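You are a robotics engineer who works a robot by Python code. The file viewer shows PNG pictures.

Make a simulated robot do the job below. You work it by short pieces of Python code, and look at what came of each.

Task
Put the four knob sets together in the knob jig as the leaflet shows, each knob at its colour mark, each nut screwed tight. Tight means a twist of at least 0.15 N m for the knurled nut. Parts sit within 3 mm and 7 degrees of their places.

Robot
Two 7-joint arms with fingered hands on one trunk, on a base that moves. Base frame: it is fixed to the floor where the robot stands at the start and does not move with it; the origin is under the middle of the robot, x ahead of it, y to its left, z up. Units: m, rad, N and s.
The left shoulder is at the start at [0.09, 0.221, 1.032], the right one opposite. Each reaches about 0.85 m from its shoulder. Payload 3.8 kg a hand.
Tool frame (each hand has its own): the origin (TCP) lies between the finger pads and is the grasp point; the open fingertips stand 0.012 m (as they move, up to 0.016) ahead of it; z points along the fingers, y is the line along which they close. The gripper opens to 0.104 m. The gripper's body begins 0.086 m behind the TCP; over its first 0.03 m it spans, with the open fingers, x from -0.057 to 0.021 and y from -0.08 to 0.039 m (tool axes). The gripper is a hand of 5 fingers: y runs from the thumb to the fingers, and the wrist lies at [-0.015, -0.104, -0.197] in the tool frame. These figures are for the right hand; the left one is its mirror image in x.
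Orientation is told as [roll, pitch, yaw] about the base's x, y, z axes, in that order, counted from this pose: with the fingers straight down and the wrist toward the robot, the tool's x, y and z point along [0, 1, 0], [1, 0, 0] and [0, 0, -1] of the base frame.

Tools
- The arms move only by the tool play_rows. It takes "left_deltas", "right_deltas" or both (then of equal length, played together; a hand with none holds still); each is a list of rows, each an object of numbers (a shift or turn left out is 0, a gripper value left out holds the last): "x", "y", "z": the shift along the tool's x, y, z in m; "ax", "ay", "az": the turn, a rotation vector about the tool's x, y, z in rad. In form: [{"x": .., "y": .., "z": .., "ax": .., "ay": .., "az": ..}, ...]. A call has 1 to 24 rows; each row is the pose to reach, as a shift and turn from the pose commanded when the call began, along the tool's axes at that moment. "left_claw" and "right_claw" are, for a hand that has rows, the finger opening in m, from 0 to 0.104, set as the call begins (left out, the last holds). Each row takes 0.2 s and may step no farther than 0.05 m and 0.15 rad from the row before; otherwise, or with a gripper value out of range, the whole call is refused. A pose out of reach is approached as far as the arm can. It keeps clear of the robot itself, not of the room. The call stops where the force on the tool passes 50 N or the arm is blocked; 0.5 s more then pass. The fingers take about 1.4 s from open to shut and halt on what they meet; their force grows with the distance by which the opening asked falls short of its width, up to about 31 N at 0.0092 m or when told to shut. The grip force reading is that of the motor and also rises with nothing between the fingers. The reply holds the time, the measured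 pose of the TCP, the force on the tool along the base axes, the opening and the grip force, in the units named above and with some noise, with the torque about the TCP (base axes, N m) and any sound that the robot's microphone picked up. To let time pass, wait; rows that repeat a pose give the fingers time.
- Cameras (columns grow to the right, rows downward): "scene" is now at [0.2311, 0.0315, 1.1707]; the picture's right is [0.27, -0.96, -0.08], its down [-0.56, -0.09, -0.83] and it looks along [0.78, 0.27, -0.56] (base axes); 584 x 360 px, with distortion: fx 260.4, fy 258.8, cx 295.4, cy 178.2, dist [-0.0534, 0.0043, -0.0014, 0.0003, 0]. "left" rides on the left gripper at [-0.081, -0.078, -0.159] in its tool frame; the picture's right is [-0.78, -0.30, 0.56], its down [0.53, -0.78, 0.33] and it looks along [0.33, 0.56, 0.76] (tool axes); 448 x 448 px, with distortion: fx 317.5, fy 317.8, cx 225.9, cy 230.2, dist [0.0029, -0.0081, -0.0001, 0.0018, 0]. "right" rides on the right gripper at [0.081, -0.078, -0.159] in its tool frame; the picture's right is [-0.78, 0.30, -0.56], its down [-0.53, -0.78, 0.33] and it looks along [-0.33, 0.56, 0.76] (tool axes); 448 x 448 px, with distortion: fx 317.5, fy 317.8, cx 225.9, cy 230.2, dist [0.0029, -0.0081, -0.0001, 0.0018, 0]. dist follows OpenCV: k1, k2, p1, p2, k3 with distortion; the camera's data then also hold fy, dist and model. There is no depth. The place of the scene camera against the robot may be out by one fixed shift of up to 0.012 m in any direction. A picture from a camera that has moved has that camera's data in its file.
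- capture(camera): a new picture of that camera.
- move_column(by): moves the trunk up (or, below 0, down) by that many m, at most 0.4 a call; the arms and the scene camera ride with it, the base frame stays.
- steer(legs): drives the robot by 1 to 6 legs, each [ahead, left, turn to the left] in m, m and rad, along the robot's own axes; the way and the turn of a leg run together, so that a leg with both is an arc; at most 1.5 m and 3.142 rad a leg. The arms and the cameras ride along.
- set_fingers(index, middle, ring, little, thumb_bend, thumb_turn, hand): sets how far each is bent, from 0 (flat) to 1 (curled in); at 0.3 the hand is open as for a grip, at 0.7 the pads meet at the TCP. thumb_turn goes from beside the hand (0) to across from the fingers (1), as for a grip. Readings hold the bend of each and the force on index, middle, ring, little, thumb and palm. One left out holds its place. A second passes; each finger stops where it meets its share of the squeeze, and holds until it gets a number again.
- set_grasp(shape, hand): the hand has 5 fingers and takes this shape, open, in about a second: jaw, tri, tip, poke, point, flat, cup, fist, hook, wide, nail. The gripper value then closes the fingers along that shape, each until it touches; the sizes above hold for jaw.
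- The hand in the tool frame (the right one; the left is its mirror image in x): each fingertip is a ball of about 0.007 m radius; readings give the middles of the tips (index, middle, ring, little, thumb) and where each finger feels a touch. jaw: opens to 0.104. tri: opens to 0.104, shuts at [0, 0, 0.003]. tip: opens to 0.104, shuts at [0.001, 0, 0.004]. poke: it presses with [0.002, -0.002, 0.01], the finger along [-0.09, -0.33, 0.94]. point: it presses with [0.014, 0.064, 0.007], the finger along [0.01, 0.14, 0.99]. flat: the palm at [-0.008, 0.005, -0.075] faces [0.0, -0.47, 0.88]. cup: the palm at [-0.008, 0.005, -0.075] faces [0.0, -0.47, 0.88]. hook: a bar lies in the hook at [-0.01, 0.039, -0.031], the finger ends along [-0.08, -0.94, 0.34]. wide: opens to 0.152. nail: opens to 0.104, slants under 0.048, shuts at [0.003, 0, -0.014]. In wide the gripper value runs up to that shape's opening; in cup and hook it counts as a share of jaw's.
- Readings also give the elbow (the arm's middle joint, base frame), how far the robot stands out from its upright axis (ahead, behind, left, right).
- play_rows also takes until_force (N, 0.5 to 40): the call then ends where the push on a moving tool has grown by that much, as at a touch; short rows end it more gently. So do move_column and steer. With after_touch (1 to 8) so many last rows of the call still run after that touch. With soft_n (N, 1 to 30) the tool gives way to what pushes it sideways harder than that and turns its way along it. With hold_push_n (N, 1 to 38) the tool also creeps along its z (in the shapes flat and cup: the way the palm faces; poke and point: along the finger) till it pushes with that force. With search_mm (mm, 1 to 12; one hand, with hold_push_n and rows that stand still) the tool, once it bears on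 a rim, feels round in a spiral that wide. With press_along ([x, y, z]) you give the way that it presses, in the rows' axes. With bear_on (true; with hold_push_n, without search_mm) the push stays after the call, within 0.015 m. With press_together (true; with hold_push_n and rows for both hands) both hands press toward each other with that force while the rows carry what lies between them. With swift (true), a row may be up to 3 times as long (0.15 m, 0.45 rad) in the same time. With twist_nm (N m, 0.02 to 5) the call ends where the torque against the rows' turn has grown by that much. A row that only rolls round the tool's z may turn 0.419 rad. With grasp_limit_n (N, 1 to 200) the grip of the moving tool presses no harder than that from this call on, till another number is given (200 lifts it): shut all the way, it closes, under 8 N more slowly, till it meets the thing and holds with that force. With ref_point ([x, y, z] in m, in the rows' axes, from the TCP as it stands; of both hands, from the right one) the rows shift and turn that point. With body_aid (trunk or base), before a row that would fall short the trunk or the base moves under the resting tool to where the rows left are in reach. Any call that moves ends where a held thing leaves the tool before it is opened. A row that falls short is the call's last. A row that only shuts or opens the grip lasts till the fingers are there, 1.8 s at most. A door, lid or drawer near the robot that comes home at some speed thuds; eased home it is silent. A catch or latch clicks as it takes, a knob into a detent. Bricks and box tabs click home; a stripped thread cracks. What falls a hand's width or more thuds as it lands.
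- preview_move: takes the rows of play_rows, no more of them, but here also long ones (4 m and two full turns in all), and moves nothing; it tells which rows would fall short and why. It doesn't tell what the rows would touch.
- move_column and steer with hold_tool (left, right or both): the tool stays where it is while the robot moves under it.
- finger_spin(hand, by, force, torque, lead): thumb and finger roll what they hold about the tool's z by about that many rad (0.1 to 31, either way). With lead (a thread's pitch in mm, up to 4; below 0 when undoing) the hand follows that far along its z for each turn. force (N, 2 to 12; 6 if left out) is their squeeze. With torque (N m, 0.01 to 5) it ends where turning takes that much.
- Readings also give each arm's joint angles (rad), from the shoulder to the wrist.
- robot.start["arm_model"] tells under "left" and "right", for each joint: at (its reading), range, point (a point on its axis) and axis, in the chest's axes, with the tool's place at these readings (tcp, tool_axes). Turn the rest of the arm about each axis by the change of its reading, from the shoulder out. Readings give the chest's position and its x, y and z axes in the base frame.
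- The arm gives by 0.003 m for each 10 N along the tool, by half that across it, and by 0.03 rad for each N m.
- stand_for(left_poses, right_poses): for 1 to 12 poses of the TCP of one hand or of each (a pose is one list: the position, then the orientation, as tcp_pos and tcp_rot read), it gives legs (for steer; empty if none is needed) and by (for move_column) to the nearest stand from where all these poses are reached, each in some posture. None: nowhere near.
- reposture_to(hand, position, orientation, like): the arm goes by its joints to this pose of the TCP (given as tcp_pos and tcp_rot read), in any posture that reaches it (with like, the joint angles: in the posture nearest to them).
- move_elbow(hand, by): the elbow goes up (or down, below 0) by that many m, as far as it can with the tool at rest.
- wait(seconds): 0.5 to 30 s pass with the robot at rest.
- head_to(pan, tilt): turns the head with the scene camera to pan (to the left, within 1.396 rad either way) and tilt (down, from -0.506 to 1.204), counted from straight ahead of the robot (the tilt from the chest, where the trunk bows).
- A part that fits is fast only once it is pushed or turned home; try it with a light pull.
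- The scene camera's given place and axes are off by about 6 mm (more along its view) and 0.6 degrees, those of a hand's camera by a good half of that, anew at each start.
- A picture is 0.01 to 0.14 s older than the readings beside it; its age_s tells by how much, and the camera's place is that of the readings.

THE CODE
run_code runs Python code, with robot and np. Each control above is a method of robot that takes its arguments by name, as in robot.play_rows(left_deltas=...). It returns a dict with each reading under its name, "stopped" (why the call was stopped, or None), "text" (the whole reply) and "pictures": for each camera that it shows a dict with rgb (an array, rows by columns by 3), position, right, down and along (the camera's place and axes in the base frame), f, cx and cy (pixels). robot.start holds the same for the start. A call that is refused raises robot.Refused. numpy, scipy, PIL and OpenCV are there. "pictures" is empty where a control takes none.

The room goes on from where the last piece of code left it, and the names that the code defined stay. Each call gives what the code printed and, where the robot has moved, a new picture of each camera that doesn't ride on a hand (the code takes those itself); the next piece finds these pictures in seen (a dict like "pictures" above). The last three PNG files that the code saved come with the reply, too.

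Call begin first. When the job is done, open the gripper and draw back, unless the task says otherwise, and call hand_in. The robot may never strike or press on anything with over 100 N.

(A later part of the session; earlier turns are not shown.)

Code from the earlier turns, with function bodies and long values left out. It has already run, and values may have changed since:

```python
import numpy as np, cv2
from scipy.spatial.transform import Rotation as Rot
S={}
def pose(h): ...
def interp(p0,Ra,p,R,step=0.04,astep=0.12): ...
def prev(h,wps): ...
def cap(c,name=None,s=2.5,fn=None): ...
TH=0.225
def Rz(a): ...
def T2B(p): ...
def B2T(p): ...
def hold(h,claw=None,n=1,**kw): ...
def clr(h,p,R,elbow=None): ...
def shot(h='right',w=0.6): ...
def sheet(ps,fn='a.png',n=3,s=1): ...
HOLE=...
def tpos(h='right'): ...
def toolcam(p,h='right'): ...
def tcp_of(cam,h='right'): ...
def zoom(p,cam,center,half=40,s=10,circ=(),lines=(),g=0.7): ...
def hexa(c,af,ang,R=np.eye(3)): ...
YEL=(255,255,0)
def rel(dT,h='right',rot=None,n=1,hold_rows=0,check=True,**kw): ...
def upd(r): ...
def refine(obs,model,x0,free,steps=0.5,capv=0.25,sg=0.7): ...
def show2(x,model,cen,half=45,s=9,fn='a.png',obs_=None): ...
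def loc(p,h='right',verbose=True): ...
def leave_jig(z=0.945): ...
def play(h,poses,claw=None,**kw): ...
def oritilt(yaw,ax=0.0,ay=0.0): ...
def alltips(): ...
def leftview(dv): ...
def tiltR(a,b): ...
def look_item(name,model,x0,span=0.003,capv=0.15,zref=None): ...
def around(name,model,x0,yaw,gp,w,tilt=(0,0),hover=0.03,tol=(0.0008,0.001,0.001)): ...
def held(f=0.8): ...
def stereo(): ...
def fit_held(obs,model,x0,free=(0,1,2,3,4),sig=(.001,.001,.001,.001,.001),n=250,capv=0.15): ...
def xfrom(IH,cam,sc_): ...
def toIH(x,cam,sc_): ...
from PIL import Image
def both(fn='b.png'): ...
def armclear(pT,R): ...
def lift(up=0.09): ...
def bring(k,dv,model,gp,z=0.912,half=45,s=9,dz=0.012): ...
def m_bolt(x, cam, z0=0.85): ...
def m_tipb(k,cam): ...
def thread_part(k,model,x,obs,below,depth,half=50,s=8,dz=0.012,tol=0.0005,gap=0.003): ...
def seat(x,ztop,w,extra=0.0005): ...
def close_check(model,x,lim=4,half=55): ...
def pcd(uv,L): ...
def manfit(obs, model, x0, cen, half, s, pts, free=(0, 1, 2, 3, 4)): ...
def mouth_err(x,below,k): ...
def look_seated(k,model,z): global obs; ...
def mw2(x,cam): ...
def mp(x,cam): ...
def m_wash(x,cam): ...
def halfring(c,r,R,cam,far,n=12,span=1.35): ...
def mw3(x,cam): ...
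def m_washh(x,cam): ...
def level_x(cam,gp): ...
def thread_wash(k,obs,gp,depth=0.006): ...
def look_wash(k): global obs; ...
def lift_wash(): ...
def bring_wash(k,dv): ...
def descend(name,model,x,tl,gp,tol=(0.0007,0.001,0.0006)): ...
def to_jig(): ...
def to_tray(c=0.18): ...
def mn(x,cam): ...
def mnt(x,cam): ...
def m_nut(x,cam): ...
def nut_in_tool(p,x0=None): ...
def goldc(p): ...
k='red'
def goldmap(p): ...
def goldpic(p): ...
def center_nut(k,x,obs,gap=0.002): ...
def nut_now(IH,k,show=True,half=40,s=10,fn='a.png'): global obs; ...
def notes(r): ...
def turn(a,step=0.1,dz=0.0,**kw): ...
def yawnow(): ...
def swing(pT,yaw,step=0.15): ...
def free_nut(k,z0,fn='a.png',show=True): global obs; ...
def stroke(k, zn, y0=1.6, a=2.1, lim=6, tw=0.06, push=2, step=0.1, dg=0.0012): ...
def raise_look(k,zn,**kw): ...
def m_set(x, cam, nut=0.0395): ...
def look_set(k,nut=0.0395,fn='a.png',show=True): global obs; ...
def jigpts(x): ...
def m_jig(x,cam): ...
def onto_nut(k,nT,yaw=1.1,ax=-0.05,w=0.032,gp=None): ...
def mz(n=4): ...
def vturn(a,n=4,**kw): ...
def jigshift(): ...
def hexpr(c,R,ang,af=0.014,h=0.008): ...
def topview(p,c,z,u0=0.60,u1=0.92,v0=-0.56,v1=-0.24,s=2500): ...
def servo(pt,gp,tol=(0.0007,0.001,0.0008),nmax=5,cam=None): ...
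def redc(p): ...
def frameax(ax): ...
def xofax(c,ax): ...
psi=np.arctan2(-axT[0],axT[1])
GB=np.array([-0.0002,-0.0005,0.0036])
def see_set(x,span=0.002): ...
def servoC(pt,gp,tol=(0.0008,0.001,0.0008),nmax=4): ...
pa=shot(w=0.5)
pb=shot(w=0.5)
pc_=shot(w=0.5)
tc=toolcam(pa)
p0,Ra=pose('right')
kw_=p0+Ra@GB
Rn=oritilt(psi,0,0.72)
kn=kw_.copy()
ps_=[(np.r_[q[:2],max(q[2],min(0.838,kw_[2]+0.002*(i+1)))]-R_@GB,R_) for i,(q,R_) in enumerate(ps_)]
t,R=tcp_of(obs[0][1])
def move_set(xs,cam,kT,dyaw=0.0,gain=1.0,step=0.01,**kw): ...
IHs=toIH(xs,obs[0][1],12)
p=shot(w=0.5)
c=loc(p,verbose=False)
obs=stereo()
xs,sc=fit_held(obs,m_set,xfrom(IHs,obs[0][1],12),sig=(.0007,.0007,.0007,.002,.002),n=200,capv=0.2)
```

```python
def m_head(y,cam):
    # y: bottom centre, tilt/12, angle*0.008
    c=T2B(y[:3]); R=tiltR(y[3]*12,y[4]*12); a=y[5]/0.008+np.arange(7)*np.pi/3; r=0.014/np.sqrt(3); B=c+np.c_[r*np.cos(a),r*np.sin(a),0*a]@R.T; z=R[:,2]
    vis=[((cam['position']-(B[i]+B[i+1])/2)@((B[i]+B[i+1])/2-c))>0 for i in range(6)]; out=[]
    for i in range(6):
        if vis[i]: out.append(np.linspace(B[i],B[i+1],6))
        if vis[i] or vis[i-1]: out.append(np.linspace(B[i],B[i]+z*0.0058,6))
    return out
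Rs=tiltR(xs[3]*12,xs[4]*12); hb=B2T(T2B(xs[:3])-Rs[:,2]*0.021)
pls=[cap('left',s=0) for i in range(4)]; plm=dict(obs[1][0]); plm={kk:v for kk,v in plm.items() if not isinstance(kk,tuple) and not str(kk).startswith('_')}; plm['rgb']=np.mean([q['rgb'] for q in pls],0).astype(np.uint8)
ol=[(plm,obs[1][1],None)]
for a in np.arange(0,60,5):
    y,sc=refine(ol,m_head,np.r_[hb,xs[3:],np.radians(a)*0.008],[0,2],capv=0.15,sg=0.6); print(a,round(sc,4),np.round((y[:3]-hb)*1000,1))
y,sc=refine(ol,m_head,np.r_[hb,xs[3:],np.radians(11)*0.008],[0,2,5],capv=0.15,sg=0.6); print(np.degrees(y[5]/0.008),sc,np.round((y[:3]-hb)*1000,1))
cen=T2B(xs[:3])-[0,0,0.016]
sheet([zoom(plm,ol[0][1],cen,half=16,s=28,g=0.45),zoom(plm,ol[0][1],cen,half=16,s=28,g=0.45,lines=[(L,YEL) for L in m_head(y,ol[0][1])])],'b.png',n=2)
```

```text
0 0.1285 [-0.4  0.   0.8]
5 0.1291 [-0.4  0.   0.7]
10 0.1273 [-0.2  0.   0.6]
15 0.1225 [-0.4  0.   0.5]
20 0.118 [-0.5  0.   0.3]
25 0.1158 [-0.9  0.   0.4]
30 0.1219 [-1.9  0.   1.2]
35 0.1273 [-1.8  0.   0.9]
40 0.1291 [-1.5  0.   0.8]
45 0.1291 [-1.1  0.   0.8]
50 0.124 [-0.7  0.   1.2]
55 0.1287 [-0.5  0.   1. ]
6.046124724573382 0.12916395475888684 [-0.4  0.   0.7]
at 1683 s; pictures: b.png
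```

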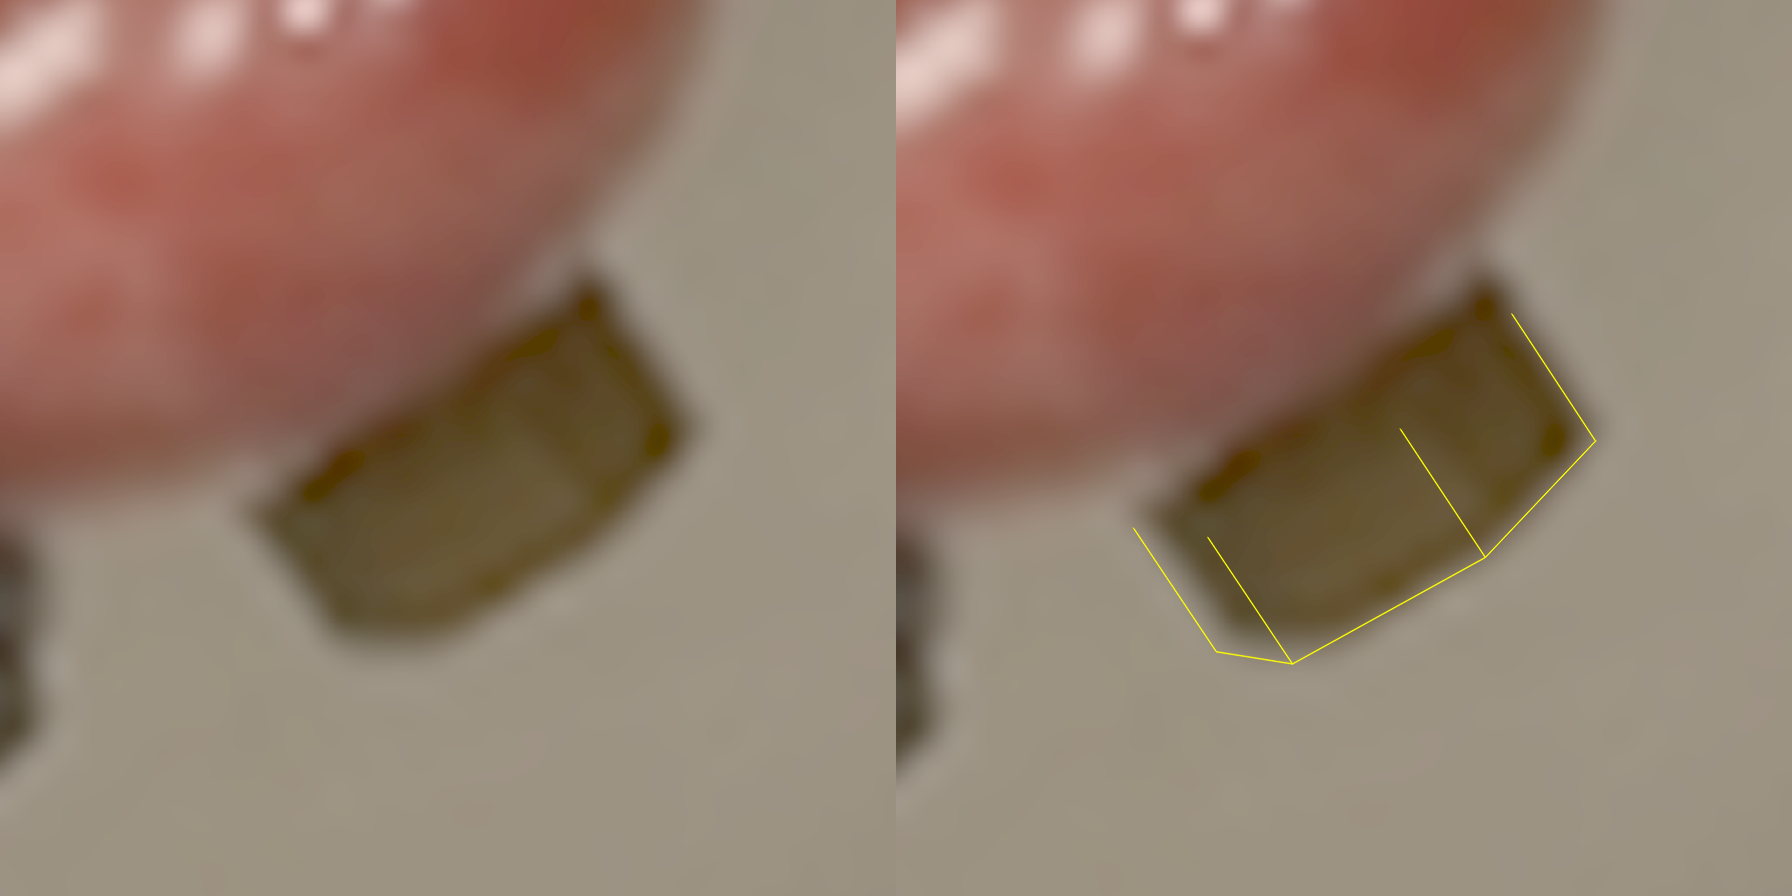

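```python
HB=0.020
def m_pocket(k): return [hexa(T2B(HOLE[k]),0.0150,TH)]
IHs=toIH(xs,obs[0][1],12)
move_set(xs,obs[0][1],np.r_[HOLE[k][:2],0.862],dyaw=-0.21); held()
obs=stereo(); xs,sc=fit_held(obs,m_set,xfrom(IHs,obs[0][1],12),sig=(.0007,.0007,.0007,.002,.002),n=200,capv=0.2); print(xs,xs[3:]*12,sc,toIH(xs,obs[0][1],12))
IH2=toIH(xs,obs[0][1],12); IHs=((IHs[0]+IH2[0])/2,(IHs[1]+IH2[1])/2); xs=xfrom(IHs,obs[0][1],12)
move_set(xs,obs[0][1],np.r_[HOLE[k][:2],0.821+HB+0.005],step=0.003,until_force=2.5); held(); print(S['right_joint angles'],S['right_finger forces'])
obs=stereo(); xs,sc=fit_held(obs,m_set,xfrom(IHs,obs[0][1],12),sig=(.0007,.0007,.0007,.002,.002),n=200,capv=0.2); print(xs,xs[3:]*12,sc,toIH(xs,obs[0][1],12))
Rs=tiltR(xs[3]*12,xs[4]*12); hb=B2T(T2B(xs[:3])-Rs[:,2]*HB); print('head - hole',np.round((hb-HOLE[k])*1000,1))
show2(xs,m_set,T2B(xs[:3])+[0,0,0.01],half=60,s=7)
cen=T2B(HOLE[k])+[0,0,0.006]; pl,cl=obs[1][:2]
sheet([zoom(pl,cl,cen,half=22,s=20,g=0.45),zoom(pl,cl,cen,half=22,s=20,g=0.45,lines=[(L,YEL) for L in m_head(np.r_[hb,xs[3:],0],cl)+m_pocket(k)])],'b.png',n=2)
```

```text
[ 0.7266 -0.304   0.8616  0.002   0.0009] [0.0238 0.011 ] 0.10603853872323588 (array([0.0009, 0.0019, 0.004 ]), array([ 0.7081, -0.0775, -0.7019]))
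[-0.218, 0.97, -0.593, 1.766, 1.761, -0.269, -0.133] [7.2, 3.2, 0.1, 0.0, 9.3, 0.1]
[ 0.7279 -0.3059  0.8458 -0.0016  0.    ] [-0.0195  0.0005] 0.10009881096889026 (array([0.0001, 0.0018, 0.0036]), array([ 0.7258, -0.0729, -0.684 ]))
head - hole [ 0.6 -0.9  4.9]
at 1687 s; pictures: scene, a.png, b.png
```

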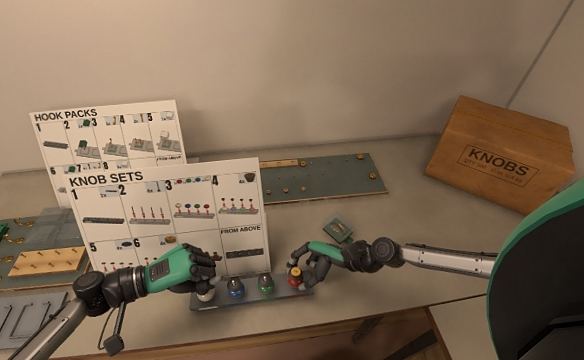

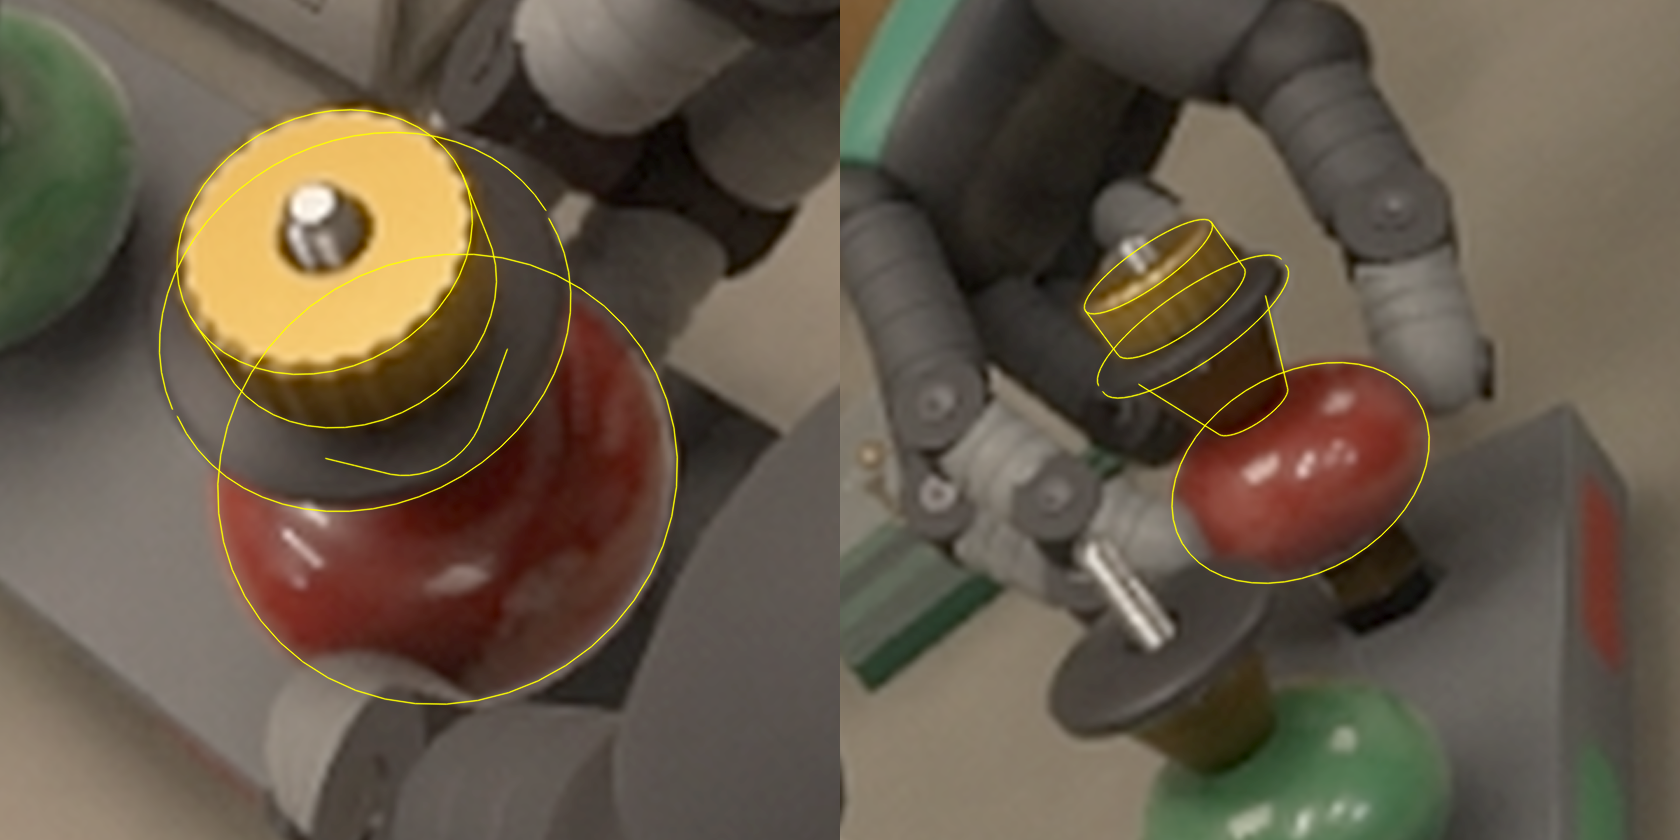

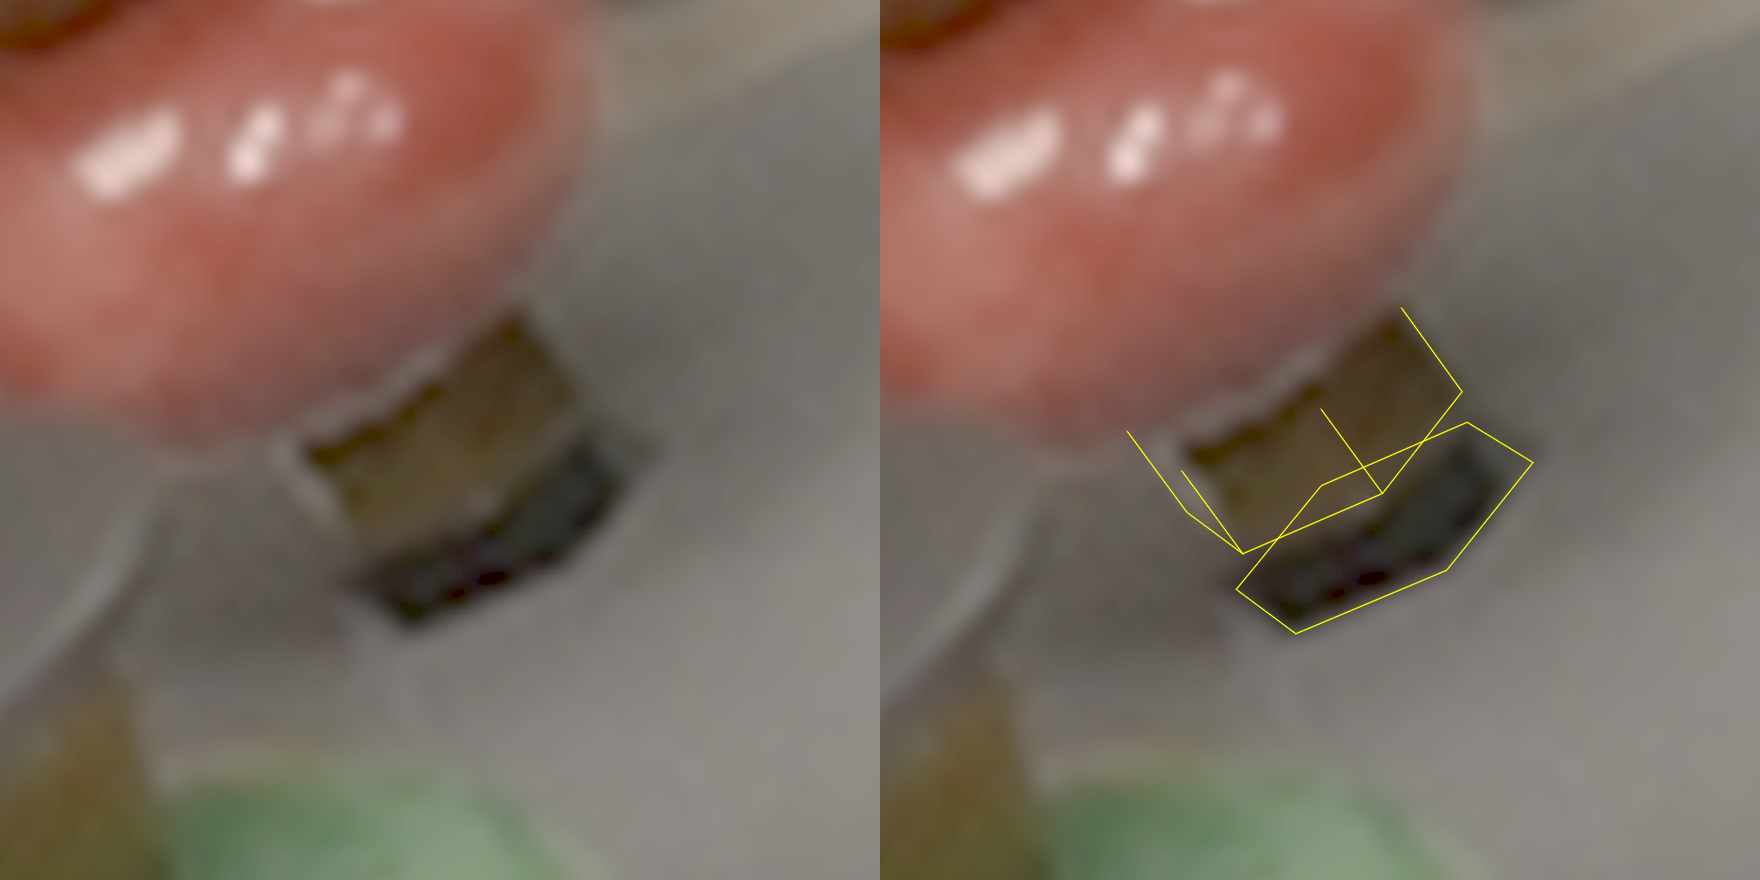

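```python
rel([0,0.0007,-0.002],n=3)
r=rel([0,0,-0.009],n=14,until_force=2.5); print(r['stopped'],S['right_force'],S['right_finger forces']); alltips()
obs=stereo(); xs,sc=fit_held(obs,m_set,xfrom(IHs,obs[0][1],12),sig=(.0007,.0007,.0007,.002,.002),n=200,capv=0.2); print(xs,xs[3:]*12,sc,toIH(xs,obs[0][1],12),S['right_mean force'])
Rs=tiltR(xs[3]*12,xs[4]*12); hb=B2T(T2B(xs[:3])-Rs[:,2]*HB); print('head - hole',np.round((hb-HOLE[k])*1000,1))
show2(xs,m_set,T2B(xs[:3])+[0,0,0.01],half=60,s=7)
```

```text
> stopped in row 12 (right hand): the force on the tool changed by as much as was asked; the commanded pose now lies on the row's line, as far along as the tool got
stopped in row 12 (right hand): the force on the tool changed by as much as was asked; the commanded pose now lies on the row's line, as far along as the tool got [-0.3, -0.2, -2.3] [7.0, 3.4, 0.0, 0.0, 9.4, 0.0]
   right_touch: [[0.0078, 0.0177, 0.0035], [-0.0062, 0.0176, 0.003], -, -, [0.0001, -0.0179, 0.0039]] tips [0.0091, 0.0241, 0.0031] [-0.0095, 0.0218, 0.0039] [-0.001, -0.0225, 0.0027]
[ 0.728  -0.306   0.8386 -0.0044 -0.0005] [-0.0525 -0.0055] 0.10028787370569495 (array([0.0003, 0.0012, 0.003 ]), array([ 0.7481, -0.0658, -0.6603])) [0.38, -0.81, -1.38]
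head - hole [ 1.  -1.7 -2.3]
at 1691 s; pictures: scene, a.png
```

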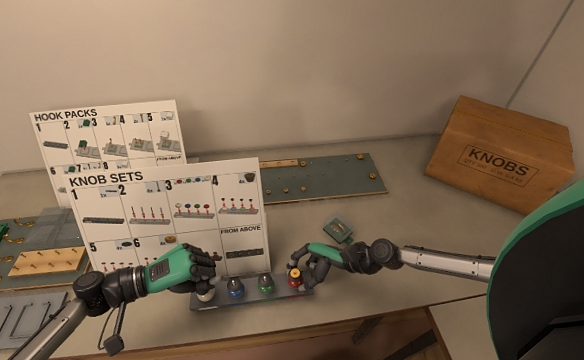

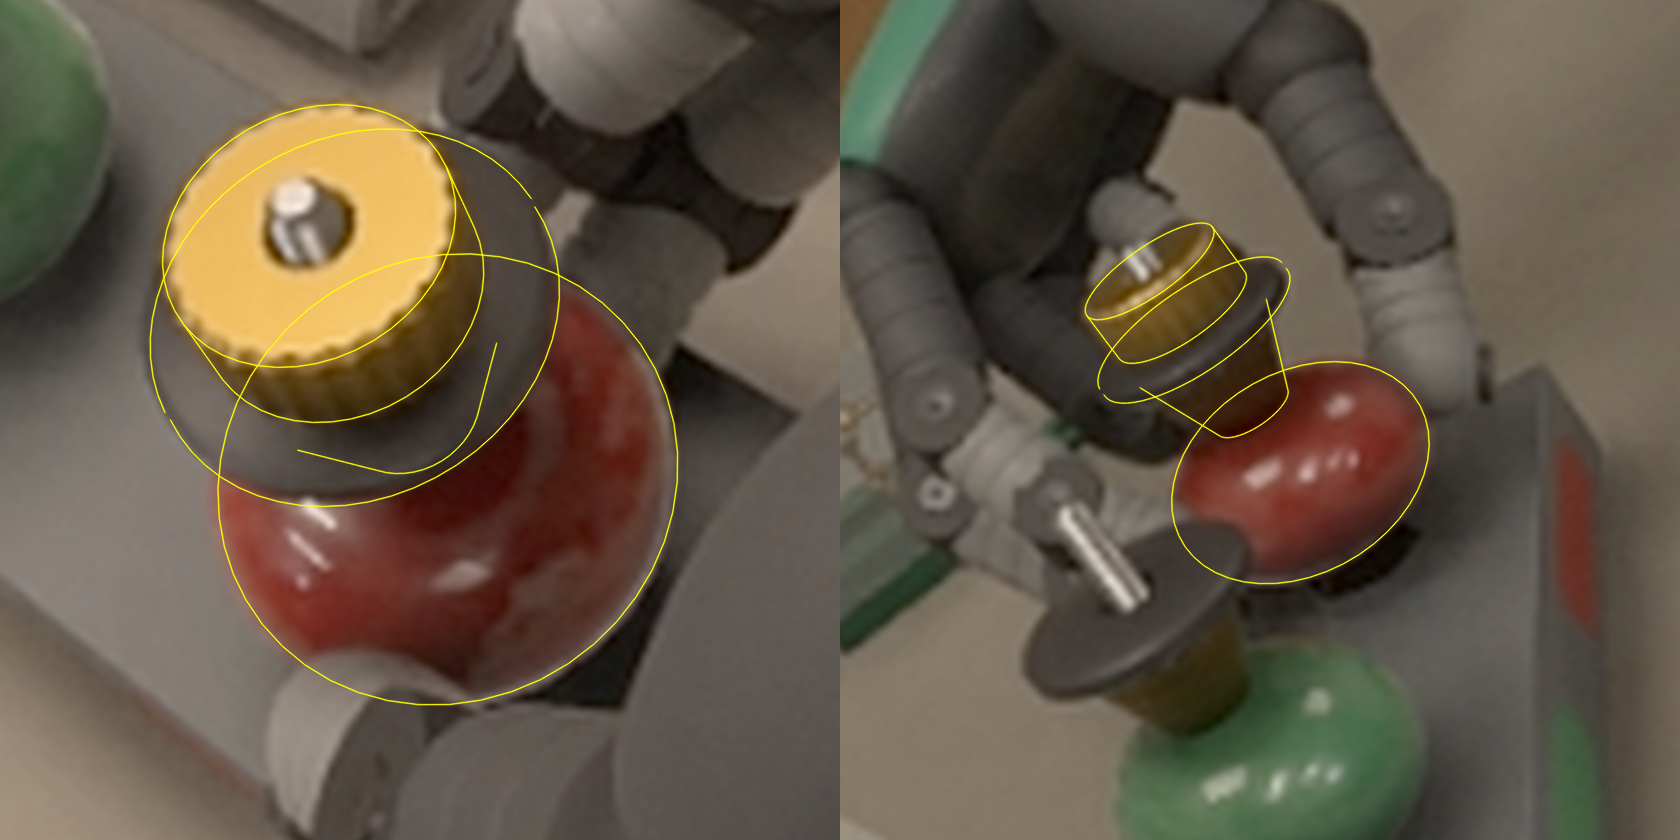

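```python
rel([0.0002,-0.001,0],n=2)
r=rel([0,0,-0.0045],n=9,until_force=3); print(r['stopped'],S['right_force'],S['right_finger forces']); alltips()
obs=stereo(); xs,sc=fit_held(obs,m_set,xfrom(IHs,obs[0][1],12),sig=(.0007,.0007,.0007,.002,.002),n=200,capv=0.2); print(xs,xs[3:]*12,sc,toIH(xs,obs[0][1],12),S['right_mean force'])
Rs=tiltR(xs[3]*12,xs[4]*12); hb=B2T(T2B(xs[:3])-Rs[:,2]*HB); print('head - hole',np.round((hb-HOLE[k])*1000,1))
show2(xs,m_set,T2B(xs[:3])+[0,0,0.01],half=60,s=7)
```

```text
> stopped in row 4 (right hand): the force on the tool changed by as much as was asked; the commanded pose now lies on the row's line, as far along as the tool got
stopped in row 4 (right hand): the force on the tool changed by as much as was asked; the commanded pose now lies on the row's line, as far along as the tool got [-0.4, -0.8, 0.6] [7.0, 4.8, 0.0, 0.0, 9.7, 0.0]
   right_touch: [[0.0082, 0.0192, 0.0035], [-0.0083, 0.0172, 0.0058], -, -, [0.0014, -0.018, 0.0036]] tips [0.0091, 0.0241, 0.0031] [-0.0089, 0.021, 0.0036] [0.0004, -0.0229, 0.0032]
[ 0.7285 -0.3067  0.8384  0.     -0.0001] [ 0.0003 -0.0015] 0.10026830699096448 (array([0.0006, 0.0016, 0.0031]), array([ 0.7131, -0.0808, -0.6964])) [0.21, -0.12, 0.06]
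head - hole [ 1.4 -1.2 -2.5]
at 1694 s; pictures: scene, a.png
```

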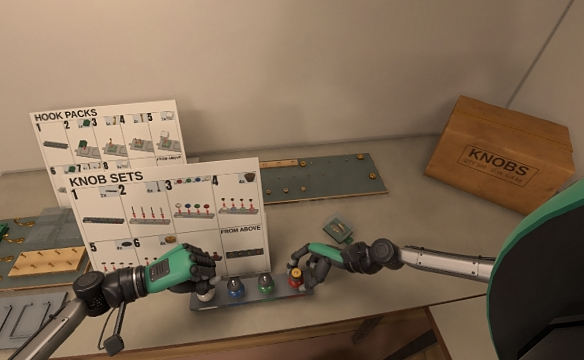

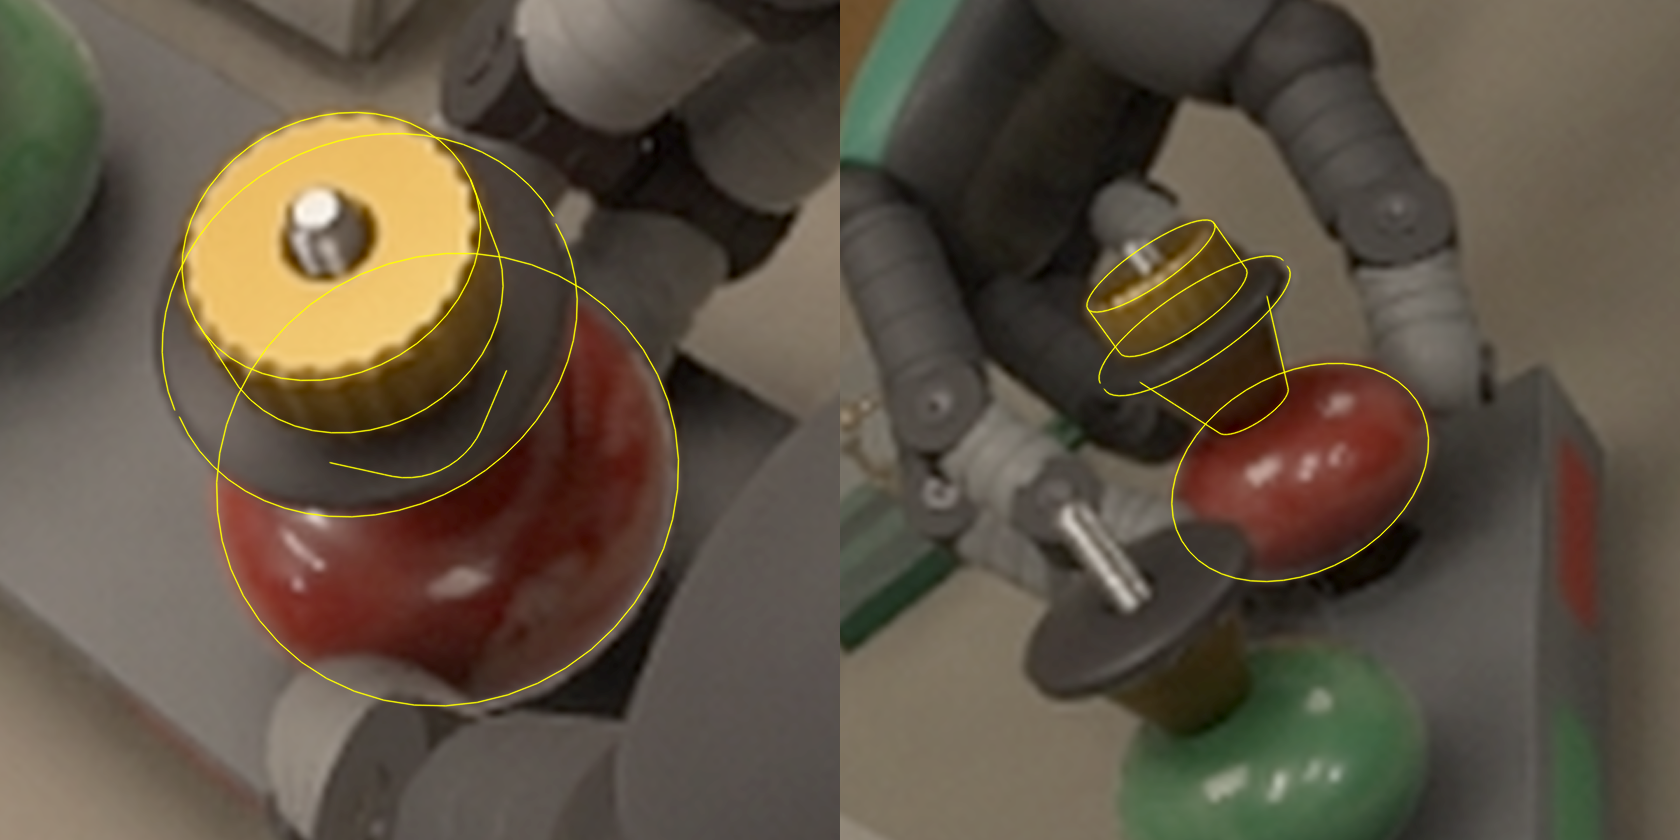

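```python
hold('right',0.036,n=3,grasp_limit_n=200); print(S['right_finger forces'],S['right_force']); alltips()
obs=stereo(); xs,sc=fit_held(obs,m_set,np.r_[HOLE[k][:2],0.835,0,0],sig=(.001,.001,.002,.003,.003),n=300,capv=0.2); print(xs,xs[3:]*12,sc,S['right_mean force'],S['right_finger forces'])
show2(xs,m_set,T2B(xs[:3])+[0,0,0.01],half=60,s=7)
```

```text
[0.1, 0.6, 0.0, 0.0, 0.3, 0.0] [0.5, 0.7, 0.6]
   right_touch: [-, [-0.0131, 0.0209, 0.0109], -, -, -] tips [0.0087, 0.0258, 0.0039] [-0.0086, 0.0225, 0.0032] [-0.0008, -0.0264, 0.0025]
[ 0.7264 -0.3043  0.8336 -0.0057 -0.0071] [-0.0685 -0.0848] 0.0910660247124879 [-0.52, -0.19, 0.51] [0.3, 1.4, 0.1, 0.1, 0.3, 0.0]
at 1695 s; pictures: scene, a.png
```

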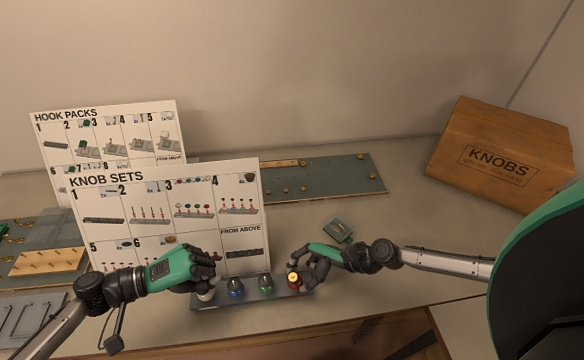

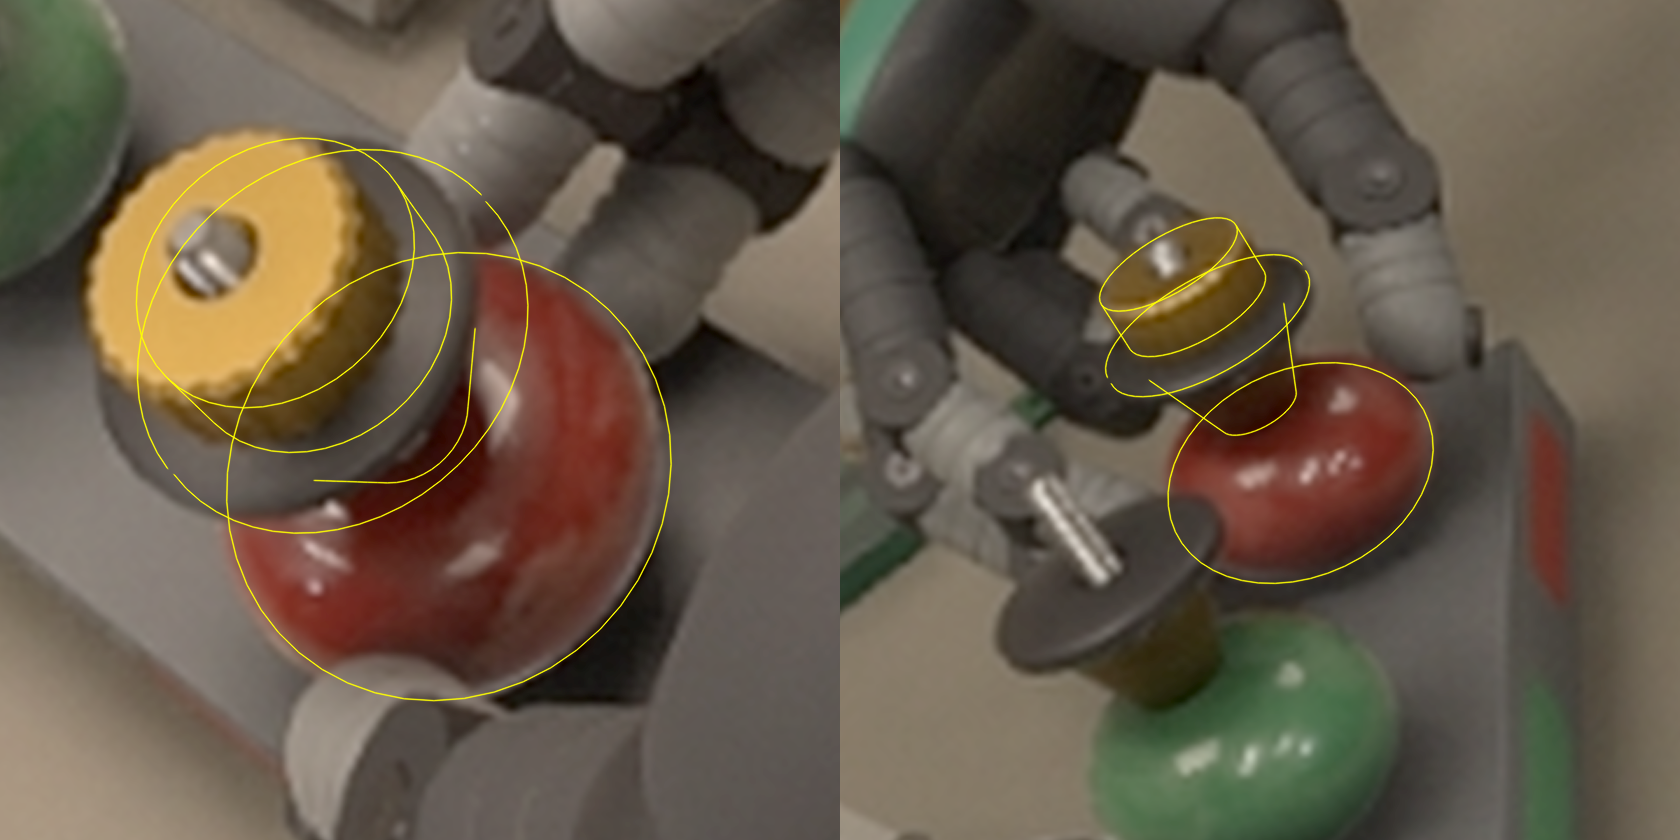

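```python
import inspect
obs=stereo()
print(S['text'])
cen=T2B(np.r_[HOLE['red'][:2],0.845])
sheet([zoom(p,c,cen,half=75,s=6) for p,c,m in obs],'a.png',n=2)
both('b.png')
print(tpos(), yawnow(), pose('right')[1])
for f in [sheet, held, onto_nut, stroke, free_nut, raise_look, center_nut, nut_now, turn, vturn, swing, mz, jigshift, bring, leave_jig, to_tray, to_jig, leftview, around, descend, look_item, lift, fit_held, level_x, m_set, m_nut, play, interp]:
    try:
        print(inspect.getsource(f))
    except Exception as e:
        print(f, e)
```

```text
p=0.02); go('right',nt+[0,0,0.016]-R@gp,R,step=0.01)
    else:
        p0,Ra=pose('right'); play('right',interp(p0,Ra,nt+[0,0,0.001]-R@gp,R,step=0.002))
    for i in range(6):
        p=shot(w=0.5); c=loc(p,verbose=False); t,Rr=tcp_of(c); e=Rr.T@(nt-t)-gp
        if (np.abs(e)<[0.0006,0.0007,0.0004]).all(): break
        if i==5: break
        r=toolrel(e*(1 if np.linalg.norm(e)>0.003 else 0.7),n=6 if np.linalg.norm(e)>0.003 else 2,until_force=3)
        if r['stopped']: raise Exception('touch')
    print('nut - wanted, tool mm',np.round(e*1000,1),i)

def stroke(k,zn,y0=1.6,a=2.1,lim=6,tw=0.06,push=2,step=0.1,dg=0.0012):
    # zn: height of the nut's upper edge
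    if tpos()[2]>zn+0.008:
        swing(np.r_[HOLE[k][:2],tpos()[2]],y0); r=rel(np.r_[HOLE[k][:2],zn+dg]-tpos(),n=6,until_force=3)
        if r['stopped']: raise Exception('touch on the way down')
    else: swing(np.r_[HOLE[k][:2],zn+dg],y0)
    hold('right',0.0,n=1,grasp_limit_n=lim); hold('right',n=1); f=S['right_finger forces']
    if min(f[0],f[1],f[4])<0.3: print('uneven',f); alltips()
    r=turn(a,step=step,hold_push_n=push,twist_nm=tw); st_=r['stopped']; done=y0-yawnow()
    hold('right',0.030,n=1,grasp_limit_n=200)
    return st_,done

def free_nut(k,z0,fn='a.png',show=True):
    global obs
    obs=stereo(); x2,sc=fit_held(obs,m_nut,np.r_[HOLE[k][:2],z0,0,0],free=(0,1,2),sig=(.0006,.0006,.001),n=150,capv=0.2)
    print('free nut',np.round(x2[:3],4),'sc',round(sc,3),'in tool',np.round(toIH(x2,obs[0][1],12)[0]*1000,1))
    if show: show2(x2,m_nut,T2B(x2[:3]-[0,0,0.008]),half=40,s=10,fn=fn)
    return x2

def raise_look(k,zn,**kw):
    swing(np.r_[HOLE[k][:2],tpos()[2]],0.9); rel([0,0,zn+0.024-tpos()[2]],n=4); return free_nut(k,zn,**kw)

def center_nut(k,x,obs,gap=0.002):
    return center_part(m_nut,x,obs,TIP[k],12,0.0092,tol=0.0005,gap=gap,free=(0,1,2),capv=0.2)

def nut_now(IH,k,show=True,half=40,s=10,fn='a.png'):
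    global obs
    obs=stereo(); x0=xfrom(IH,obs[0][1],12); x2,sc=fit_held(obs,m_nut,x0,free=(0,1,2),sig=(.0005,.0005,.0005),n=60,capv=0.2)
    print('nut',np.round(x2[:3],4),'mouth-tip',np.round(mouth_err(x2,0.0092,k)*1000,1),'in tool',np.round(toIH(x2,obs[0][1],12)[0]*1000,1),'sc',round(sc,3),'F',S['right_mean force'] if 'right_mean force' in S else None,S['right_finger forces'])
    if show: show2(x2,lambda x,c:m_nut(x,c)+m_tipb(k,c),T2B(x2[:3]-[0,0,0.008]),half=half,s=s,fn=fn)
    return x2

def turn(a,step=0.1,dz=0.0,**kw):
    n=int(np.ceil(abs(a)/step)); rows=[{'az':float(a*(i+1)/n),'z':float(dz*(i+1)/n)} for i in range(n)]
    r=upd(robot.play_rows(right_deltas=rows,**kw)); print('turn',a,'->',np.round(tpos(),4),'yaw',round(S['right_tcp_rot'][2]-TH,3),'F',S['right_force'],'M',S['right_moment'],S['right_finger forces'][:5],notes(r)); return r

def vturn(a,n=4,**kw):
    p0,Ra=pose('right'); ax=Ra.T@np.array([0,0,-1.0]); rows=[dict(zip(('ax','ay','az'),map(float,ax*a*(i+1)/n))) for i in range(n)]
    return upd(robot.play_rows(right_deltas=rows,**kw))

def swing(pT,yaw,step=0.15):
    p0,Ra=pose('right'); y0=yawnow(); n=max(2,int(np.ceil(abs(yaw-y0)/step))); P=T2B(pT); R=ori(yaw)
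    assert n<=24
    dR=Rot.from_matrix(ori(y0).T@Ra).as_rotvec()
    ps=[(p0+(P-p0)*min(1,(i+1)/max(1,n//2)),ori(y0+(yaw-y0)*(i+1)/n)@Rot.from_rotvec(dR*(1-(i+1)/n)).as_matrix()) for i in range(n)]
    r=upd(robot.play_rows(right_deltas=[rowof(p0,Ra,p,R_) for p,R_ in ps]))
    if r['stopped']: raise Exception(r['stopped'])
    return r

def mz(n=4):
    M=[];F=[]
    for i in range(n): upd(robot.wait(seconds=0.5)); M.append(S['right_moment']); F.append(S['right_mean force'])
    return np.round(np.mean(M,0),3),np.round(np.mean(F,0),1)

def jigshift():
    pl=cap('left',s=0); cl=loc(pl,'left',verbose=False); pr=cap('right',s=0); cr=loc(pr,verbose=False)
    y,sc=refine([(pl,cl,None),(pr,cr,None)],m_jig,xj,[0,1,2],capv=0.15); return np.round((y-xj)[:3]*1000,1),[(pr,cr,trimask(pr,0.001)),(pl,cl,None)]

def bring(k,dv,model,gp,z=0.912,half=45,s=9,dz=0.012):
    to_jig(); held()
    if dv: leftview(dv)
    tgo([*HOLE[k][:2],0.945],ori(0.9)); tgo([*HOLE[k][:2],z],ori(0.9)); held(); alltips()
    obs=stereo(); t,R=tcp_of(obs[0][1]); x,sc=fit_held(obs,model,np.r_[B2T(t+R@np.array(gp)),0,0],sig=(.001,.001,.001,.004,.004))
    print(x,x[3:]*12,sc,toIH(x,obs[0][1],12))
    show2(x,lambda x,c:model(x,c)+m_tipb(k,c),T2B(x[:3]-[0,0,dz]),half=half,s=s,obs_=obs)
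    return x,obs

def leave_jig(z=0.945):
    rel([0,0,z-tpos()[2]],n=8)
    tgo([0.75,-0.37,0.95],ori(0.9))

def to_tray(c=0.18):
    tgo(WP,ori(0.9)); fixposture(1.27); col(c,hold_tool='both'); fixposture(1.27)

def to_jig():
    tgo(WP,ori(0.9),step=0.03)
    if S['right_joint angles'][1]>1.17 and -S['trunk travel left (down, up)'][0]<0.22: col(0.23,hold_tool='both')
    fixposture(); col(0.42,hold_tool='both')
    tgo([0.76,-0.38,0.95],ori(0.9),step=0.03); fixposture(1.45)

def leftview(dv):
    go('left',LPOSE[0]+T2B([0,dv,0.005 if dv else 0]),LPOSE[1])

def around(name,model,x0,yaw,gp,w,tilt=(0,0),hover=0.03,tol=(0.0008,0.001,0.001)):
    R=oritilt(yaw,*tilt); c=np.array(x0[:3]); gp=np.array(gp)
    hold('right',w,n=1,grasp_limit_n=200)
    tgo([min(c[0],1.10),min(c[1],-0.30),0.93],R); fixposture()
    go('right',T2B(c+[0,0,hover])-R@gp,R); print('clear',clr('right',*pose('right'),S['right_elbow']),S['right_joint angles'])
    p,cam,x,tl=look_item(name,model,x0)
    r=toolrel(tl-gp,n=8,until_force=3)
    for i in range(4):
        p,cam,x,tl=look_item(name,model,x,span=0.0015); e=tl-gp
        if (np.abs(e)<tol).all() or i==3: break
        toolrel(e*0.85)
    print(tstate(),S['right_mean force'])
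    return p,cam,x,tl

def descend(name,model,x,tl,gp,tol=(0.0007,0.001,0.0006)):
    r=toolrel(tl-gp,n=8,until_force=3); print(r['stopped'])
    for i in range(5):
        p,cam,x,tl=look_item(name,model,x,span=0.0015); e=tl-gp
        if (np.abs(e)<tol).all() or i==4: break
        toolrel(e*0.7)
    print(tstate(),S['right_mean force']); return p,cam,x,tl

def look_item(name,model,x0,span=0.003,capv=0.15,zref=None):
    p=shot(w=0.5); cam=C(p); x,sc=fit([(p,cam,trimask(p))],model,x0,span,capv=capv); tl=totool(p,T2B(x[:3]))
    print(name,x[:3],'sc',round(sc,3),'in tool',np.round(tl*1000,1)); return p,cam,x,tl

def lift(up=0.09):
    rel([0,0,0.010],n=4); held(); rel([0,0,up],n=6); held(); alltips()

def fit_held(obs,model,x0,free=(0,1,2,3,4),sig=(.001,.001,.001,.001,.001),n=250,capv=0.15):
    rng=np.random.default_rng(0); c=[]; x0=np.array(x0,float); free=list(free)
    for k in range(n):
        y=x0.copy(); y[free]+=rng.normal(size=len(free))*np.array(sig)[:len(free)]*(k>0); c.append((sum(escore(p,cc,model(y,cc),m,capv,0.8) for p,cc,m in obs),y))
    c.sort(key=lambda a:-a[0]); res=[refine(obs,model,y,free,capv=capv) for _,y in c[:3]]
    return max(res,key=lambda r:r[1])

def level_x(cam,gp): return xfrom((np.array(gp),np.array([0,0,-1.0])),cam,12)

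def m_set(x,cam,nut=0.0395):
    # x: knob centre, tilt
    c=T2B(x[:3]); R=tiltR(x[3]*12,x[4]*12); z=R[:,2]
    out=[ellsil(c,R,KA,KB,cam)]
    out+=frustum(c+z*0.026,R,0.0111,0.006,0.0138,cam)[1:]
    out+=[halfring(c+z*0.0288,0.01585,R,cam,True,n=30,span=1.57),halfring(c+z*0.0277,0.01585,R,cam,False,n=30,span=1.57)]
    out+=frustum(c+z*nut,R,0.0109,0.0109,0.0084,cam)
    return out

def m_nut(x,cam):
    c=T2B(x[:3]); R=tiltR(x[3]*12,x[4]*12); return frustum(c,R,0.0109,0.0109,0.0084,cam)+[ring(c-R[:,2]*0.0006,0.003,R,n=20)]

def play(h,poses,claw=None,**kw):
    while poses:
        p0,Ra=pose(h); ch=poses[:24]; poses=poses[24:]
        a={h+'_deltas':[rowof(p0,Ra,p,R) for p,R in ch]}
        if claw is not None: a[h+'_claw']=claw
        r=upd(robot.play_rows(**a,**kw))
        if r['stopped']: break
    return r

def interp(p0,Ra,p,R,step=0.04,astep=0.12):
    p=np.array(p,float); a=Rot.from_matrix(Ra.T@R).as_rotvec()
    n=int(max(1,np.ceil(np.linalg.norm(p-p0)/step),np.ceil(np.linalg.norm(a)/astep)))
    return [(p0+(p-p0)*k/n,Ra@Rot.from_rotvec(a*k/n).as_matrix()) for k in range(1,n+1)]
at 1696 s; pictures: scene, a.png, b.png
```

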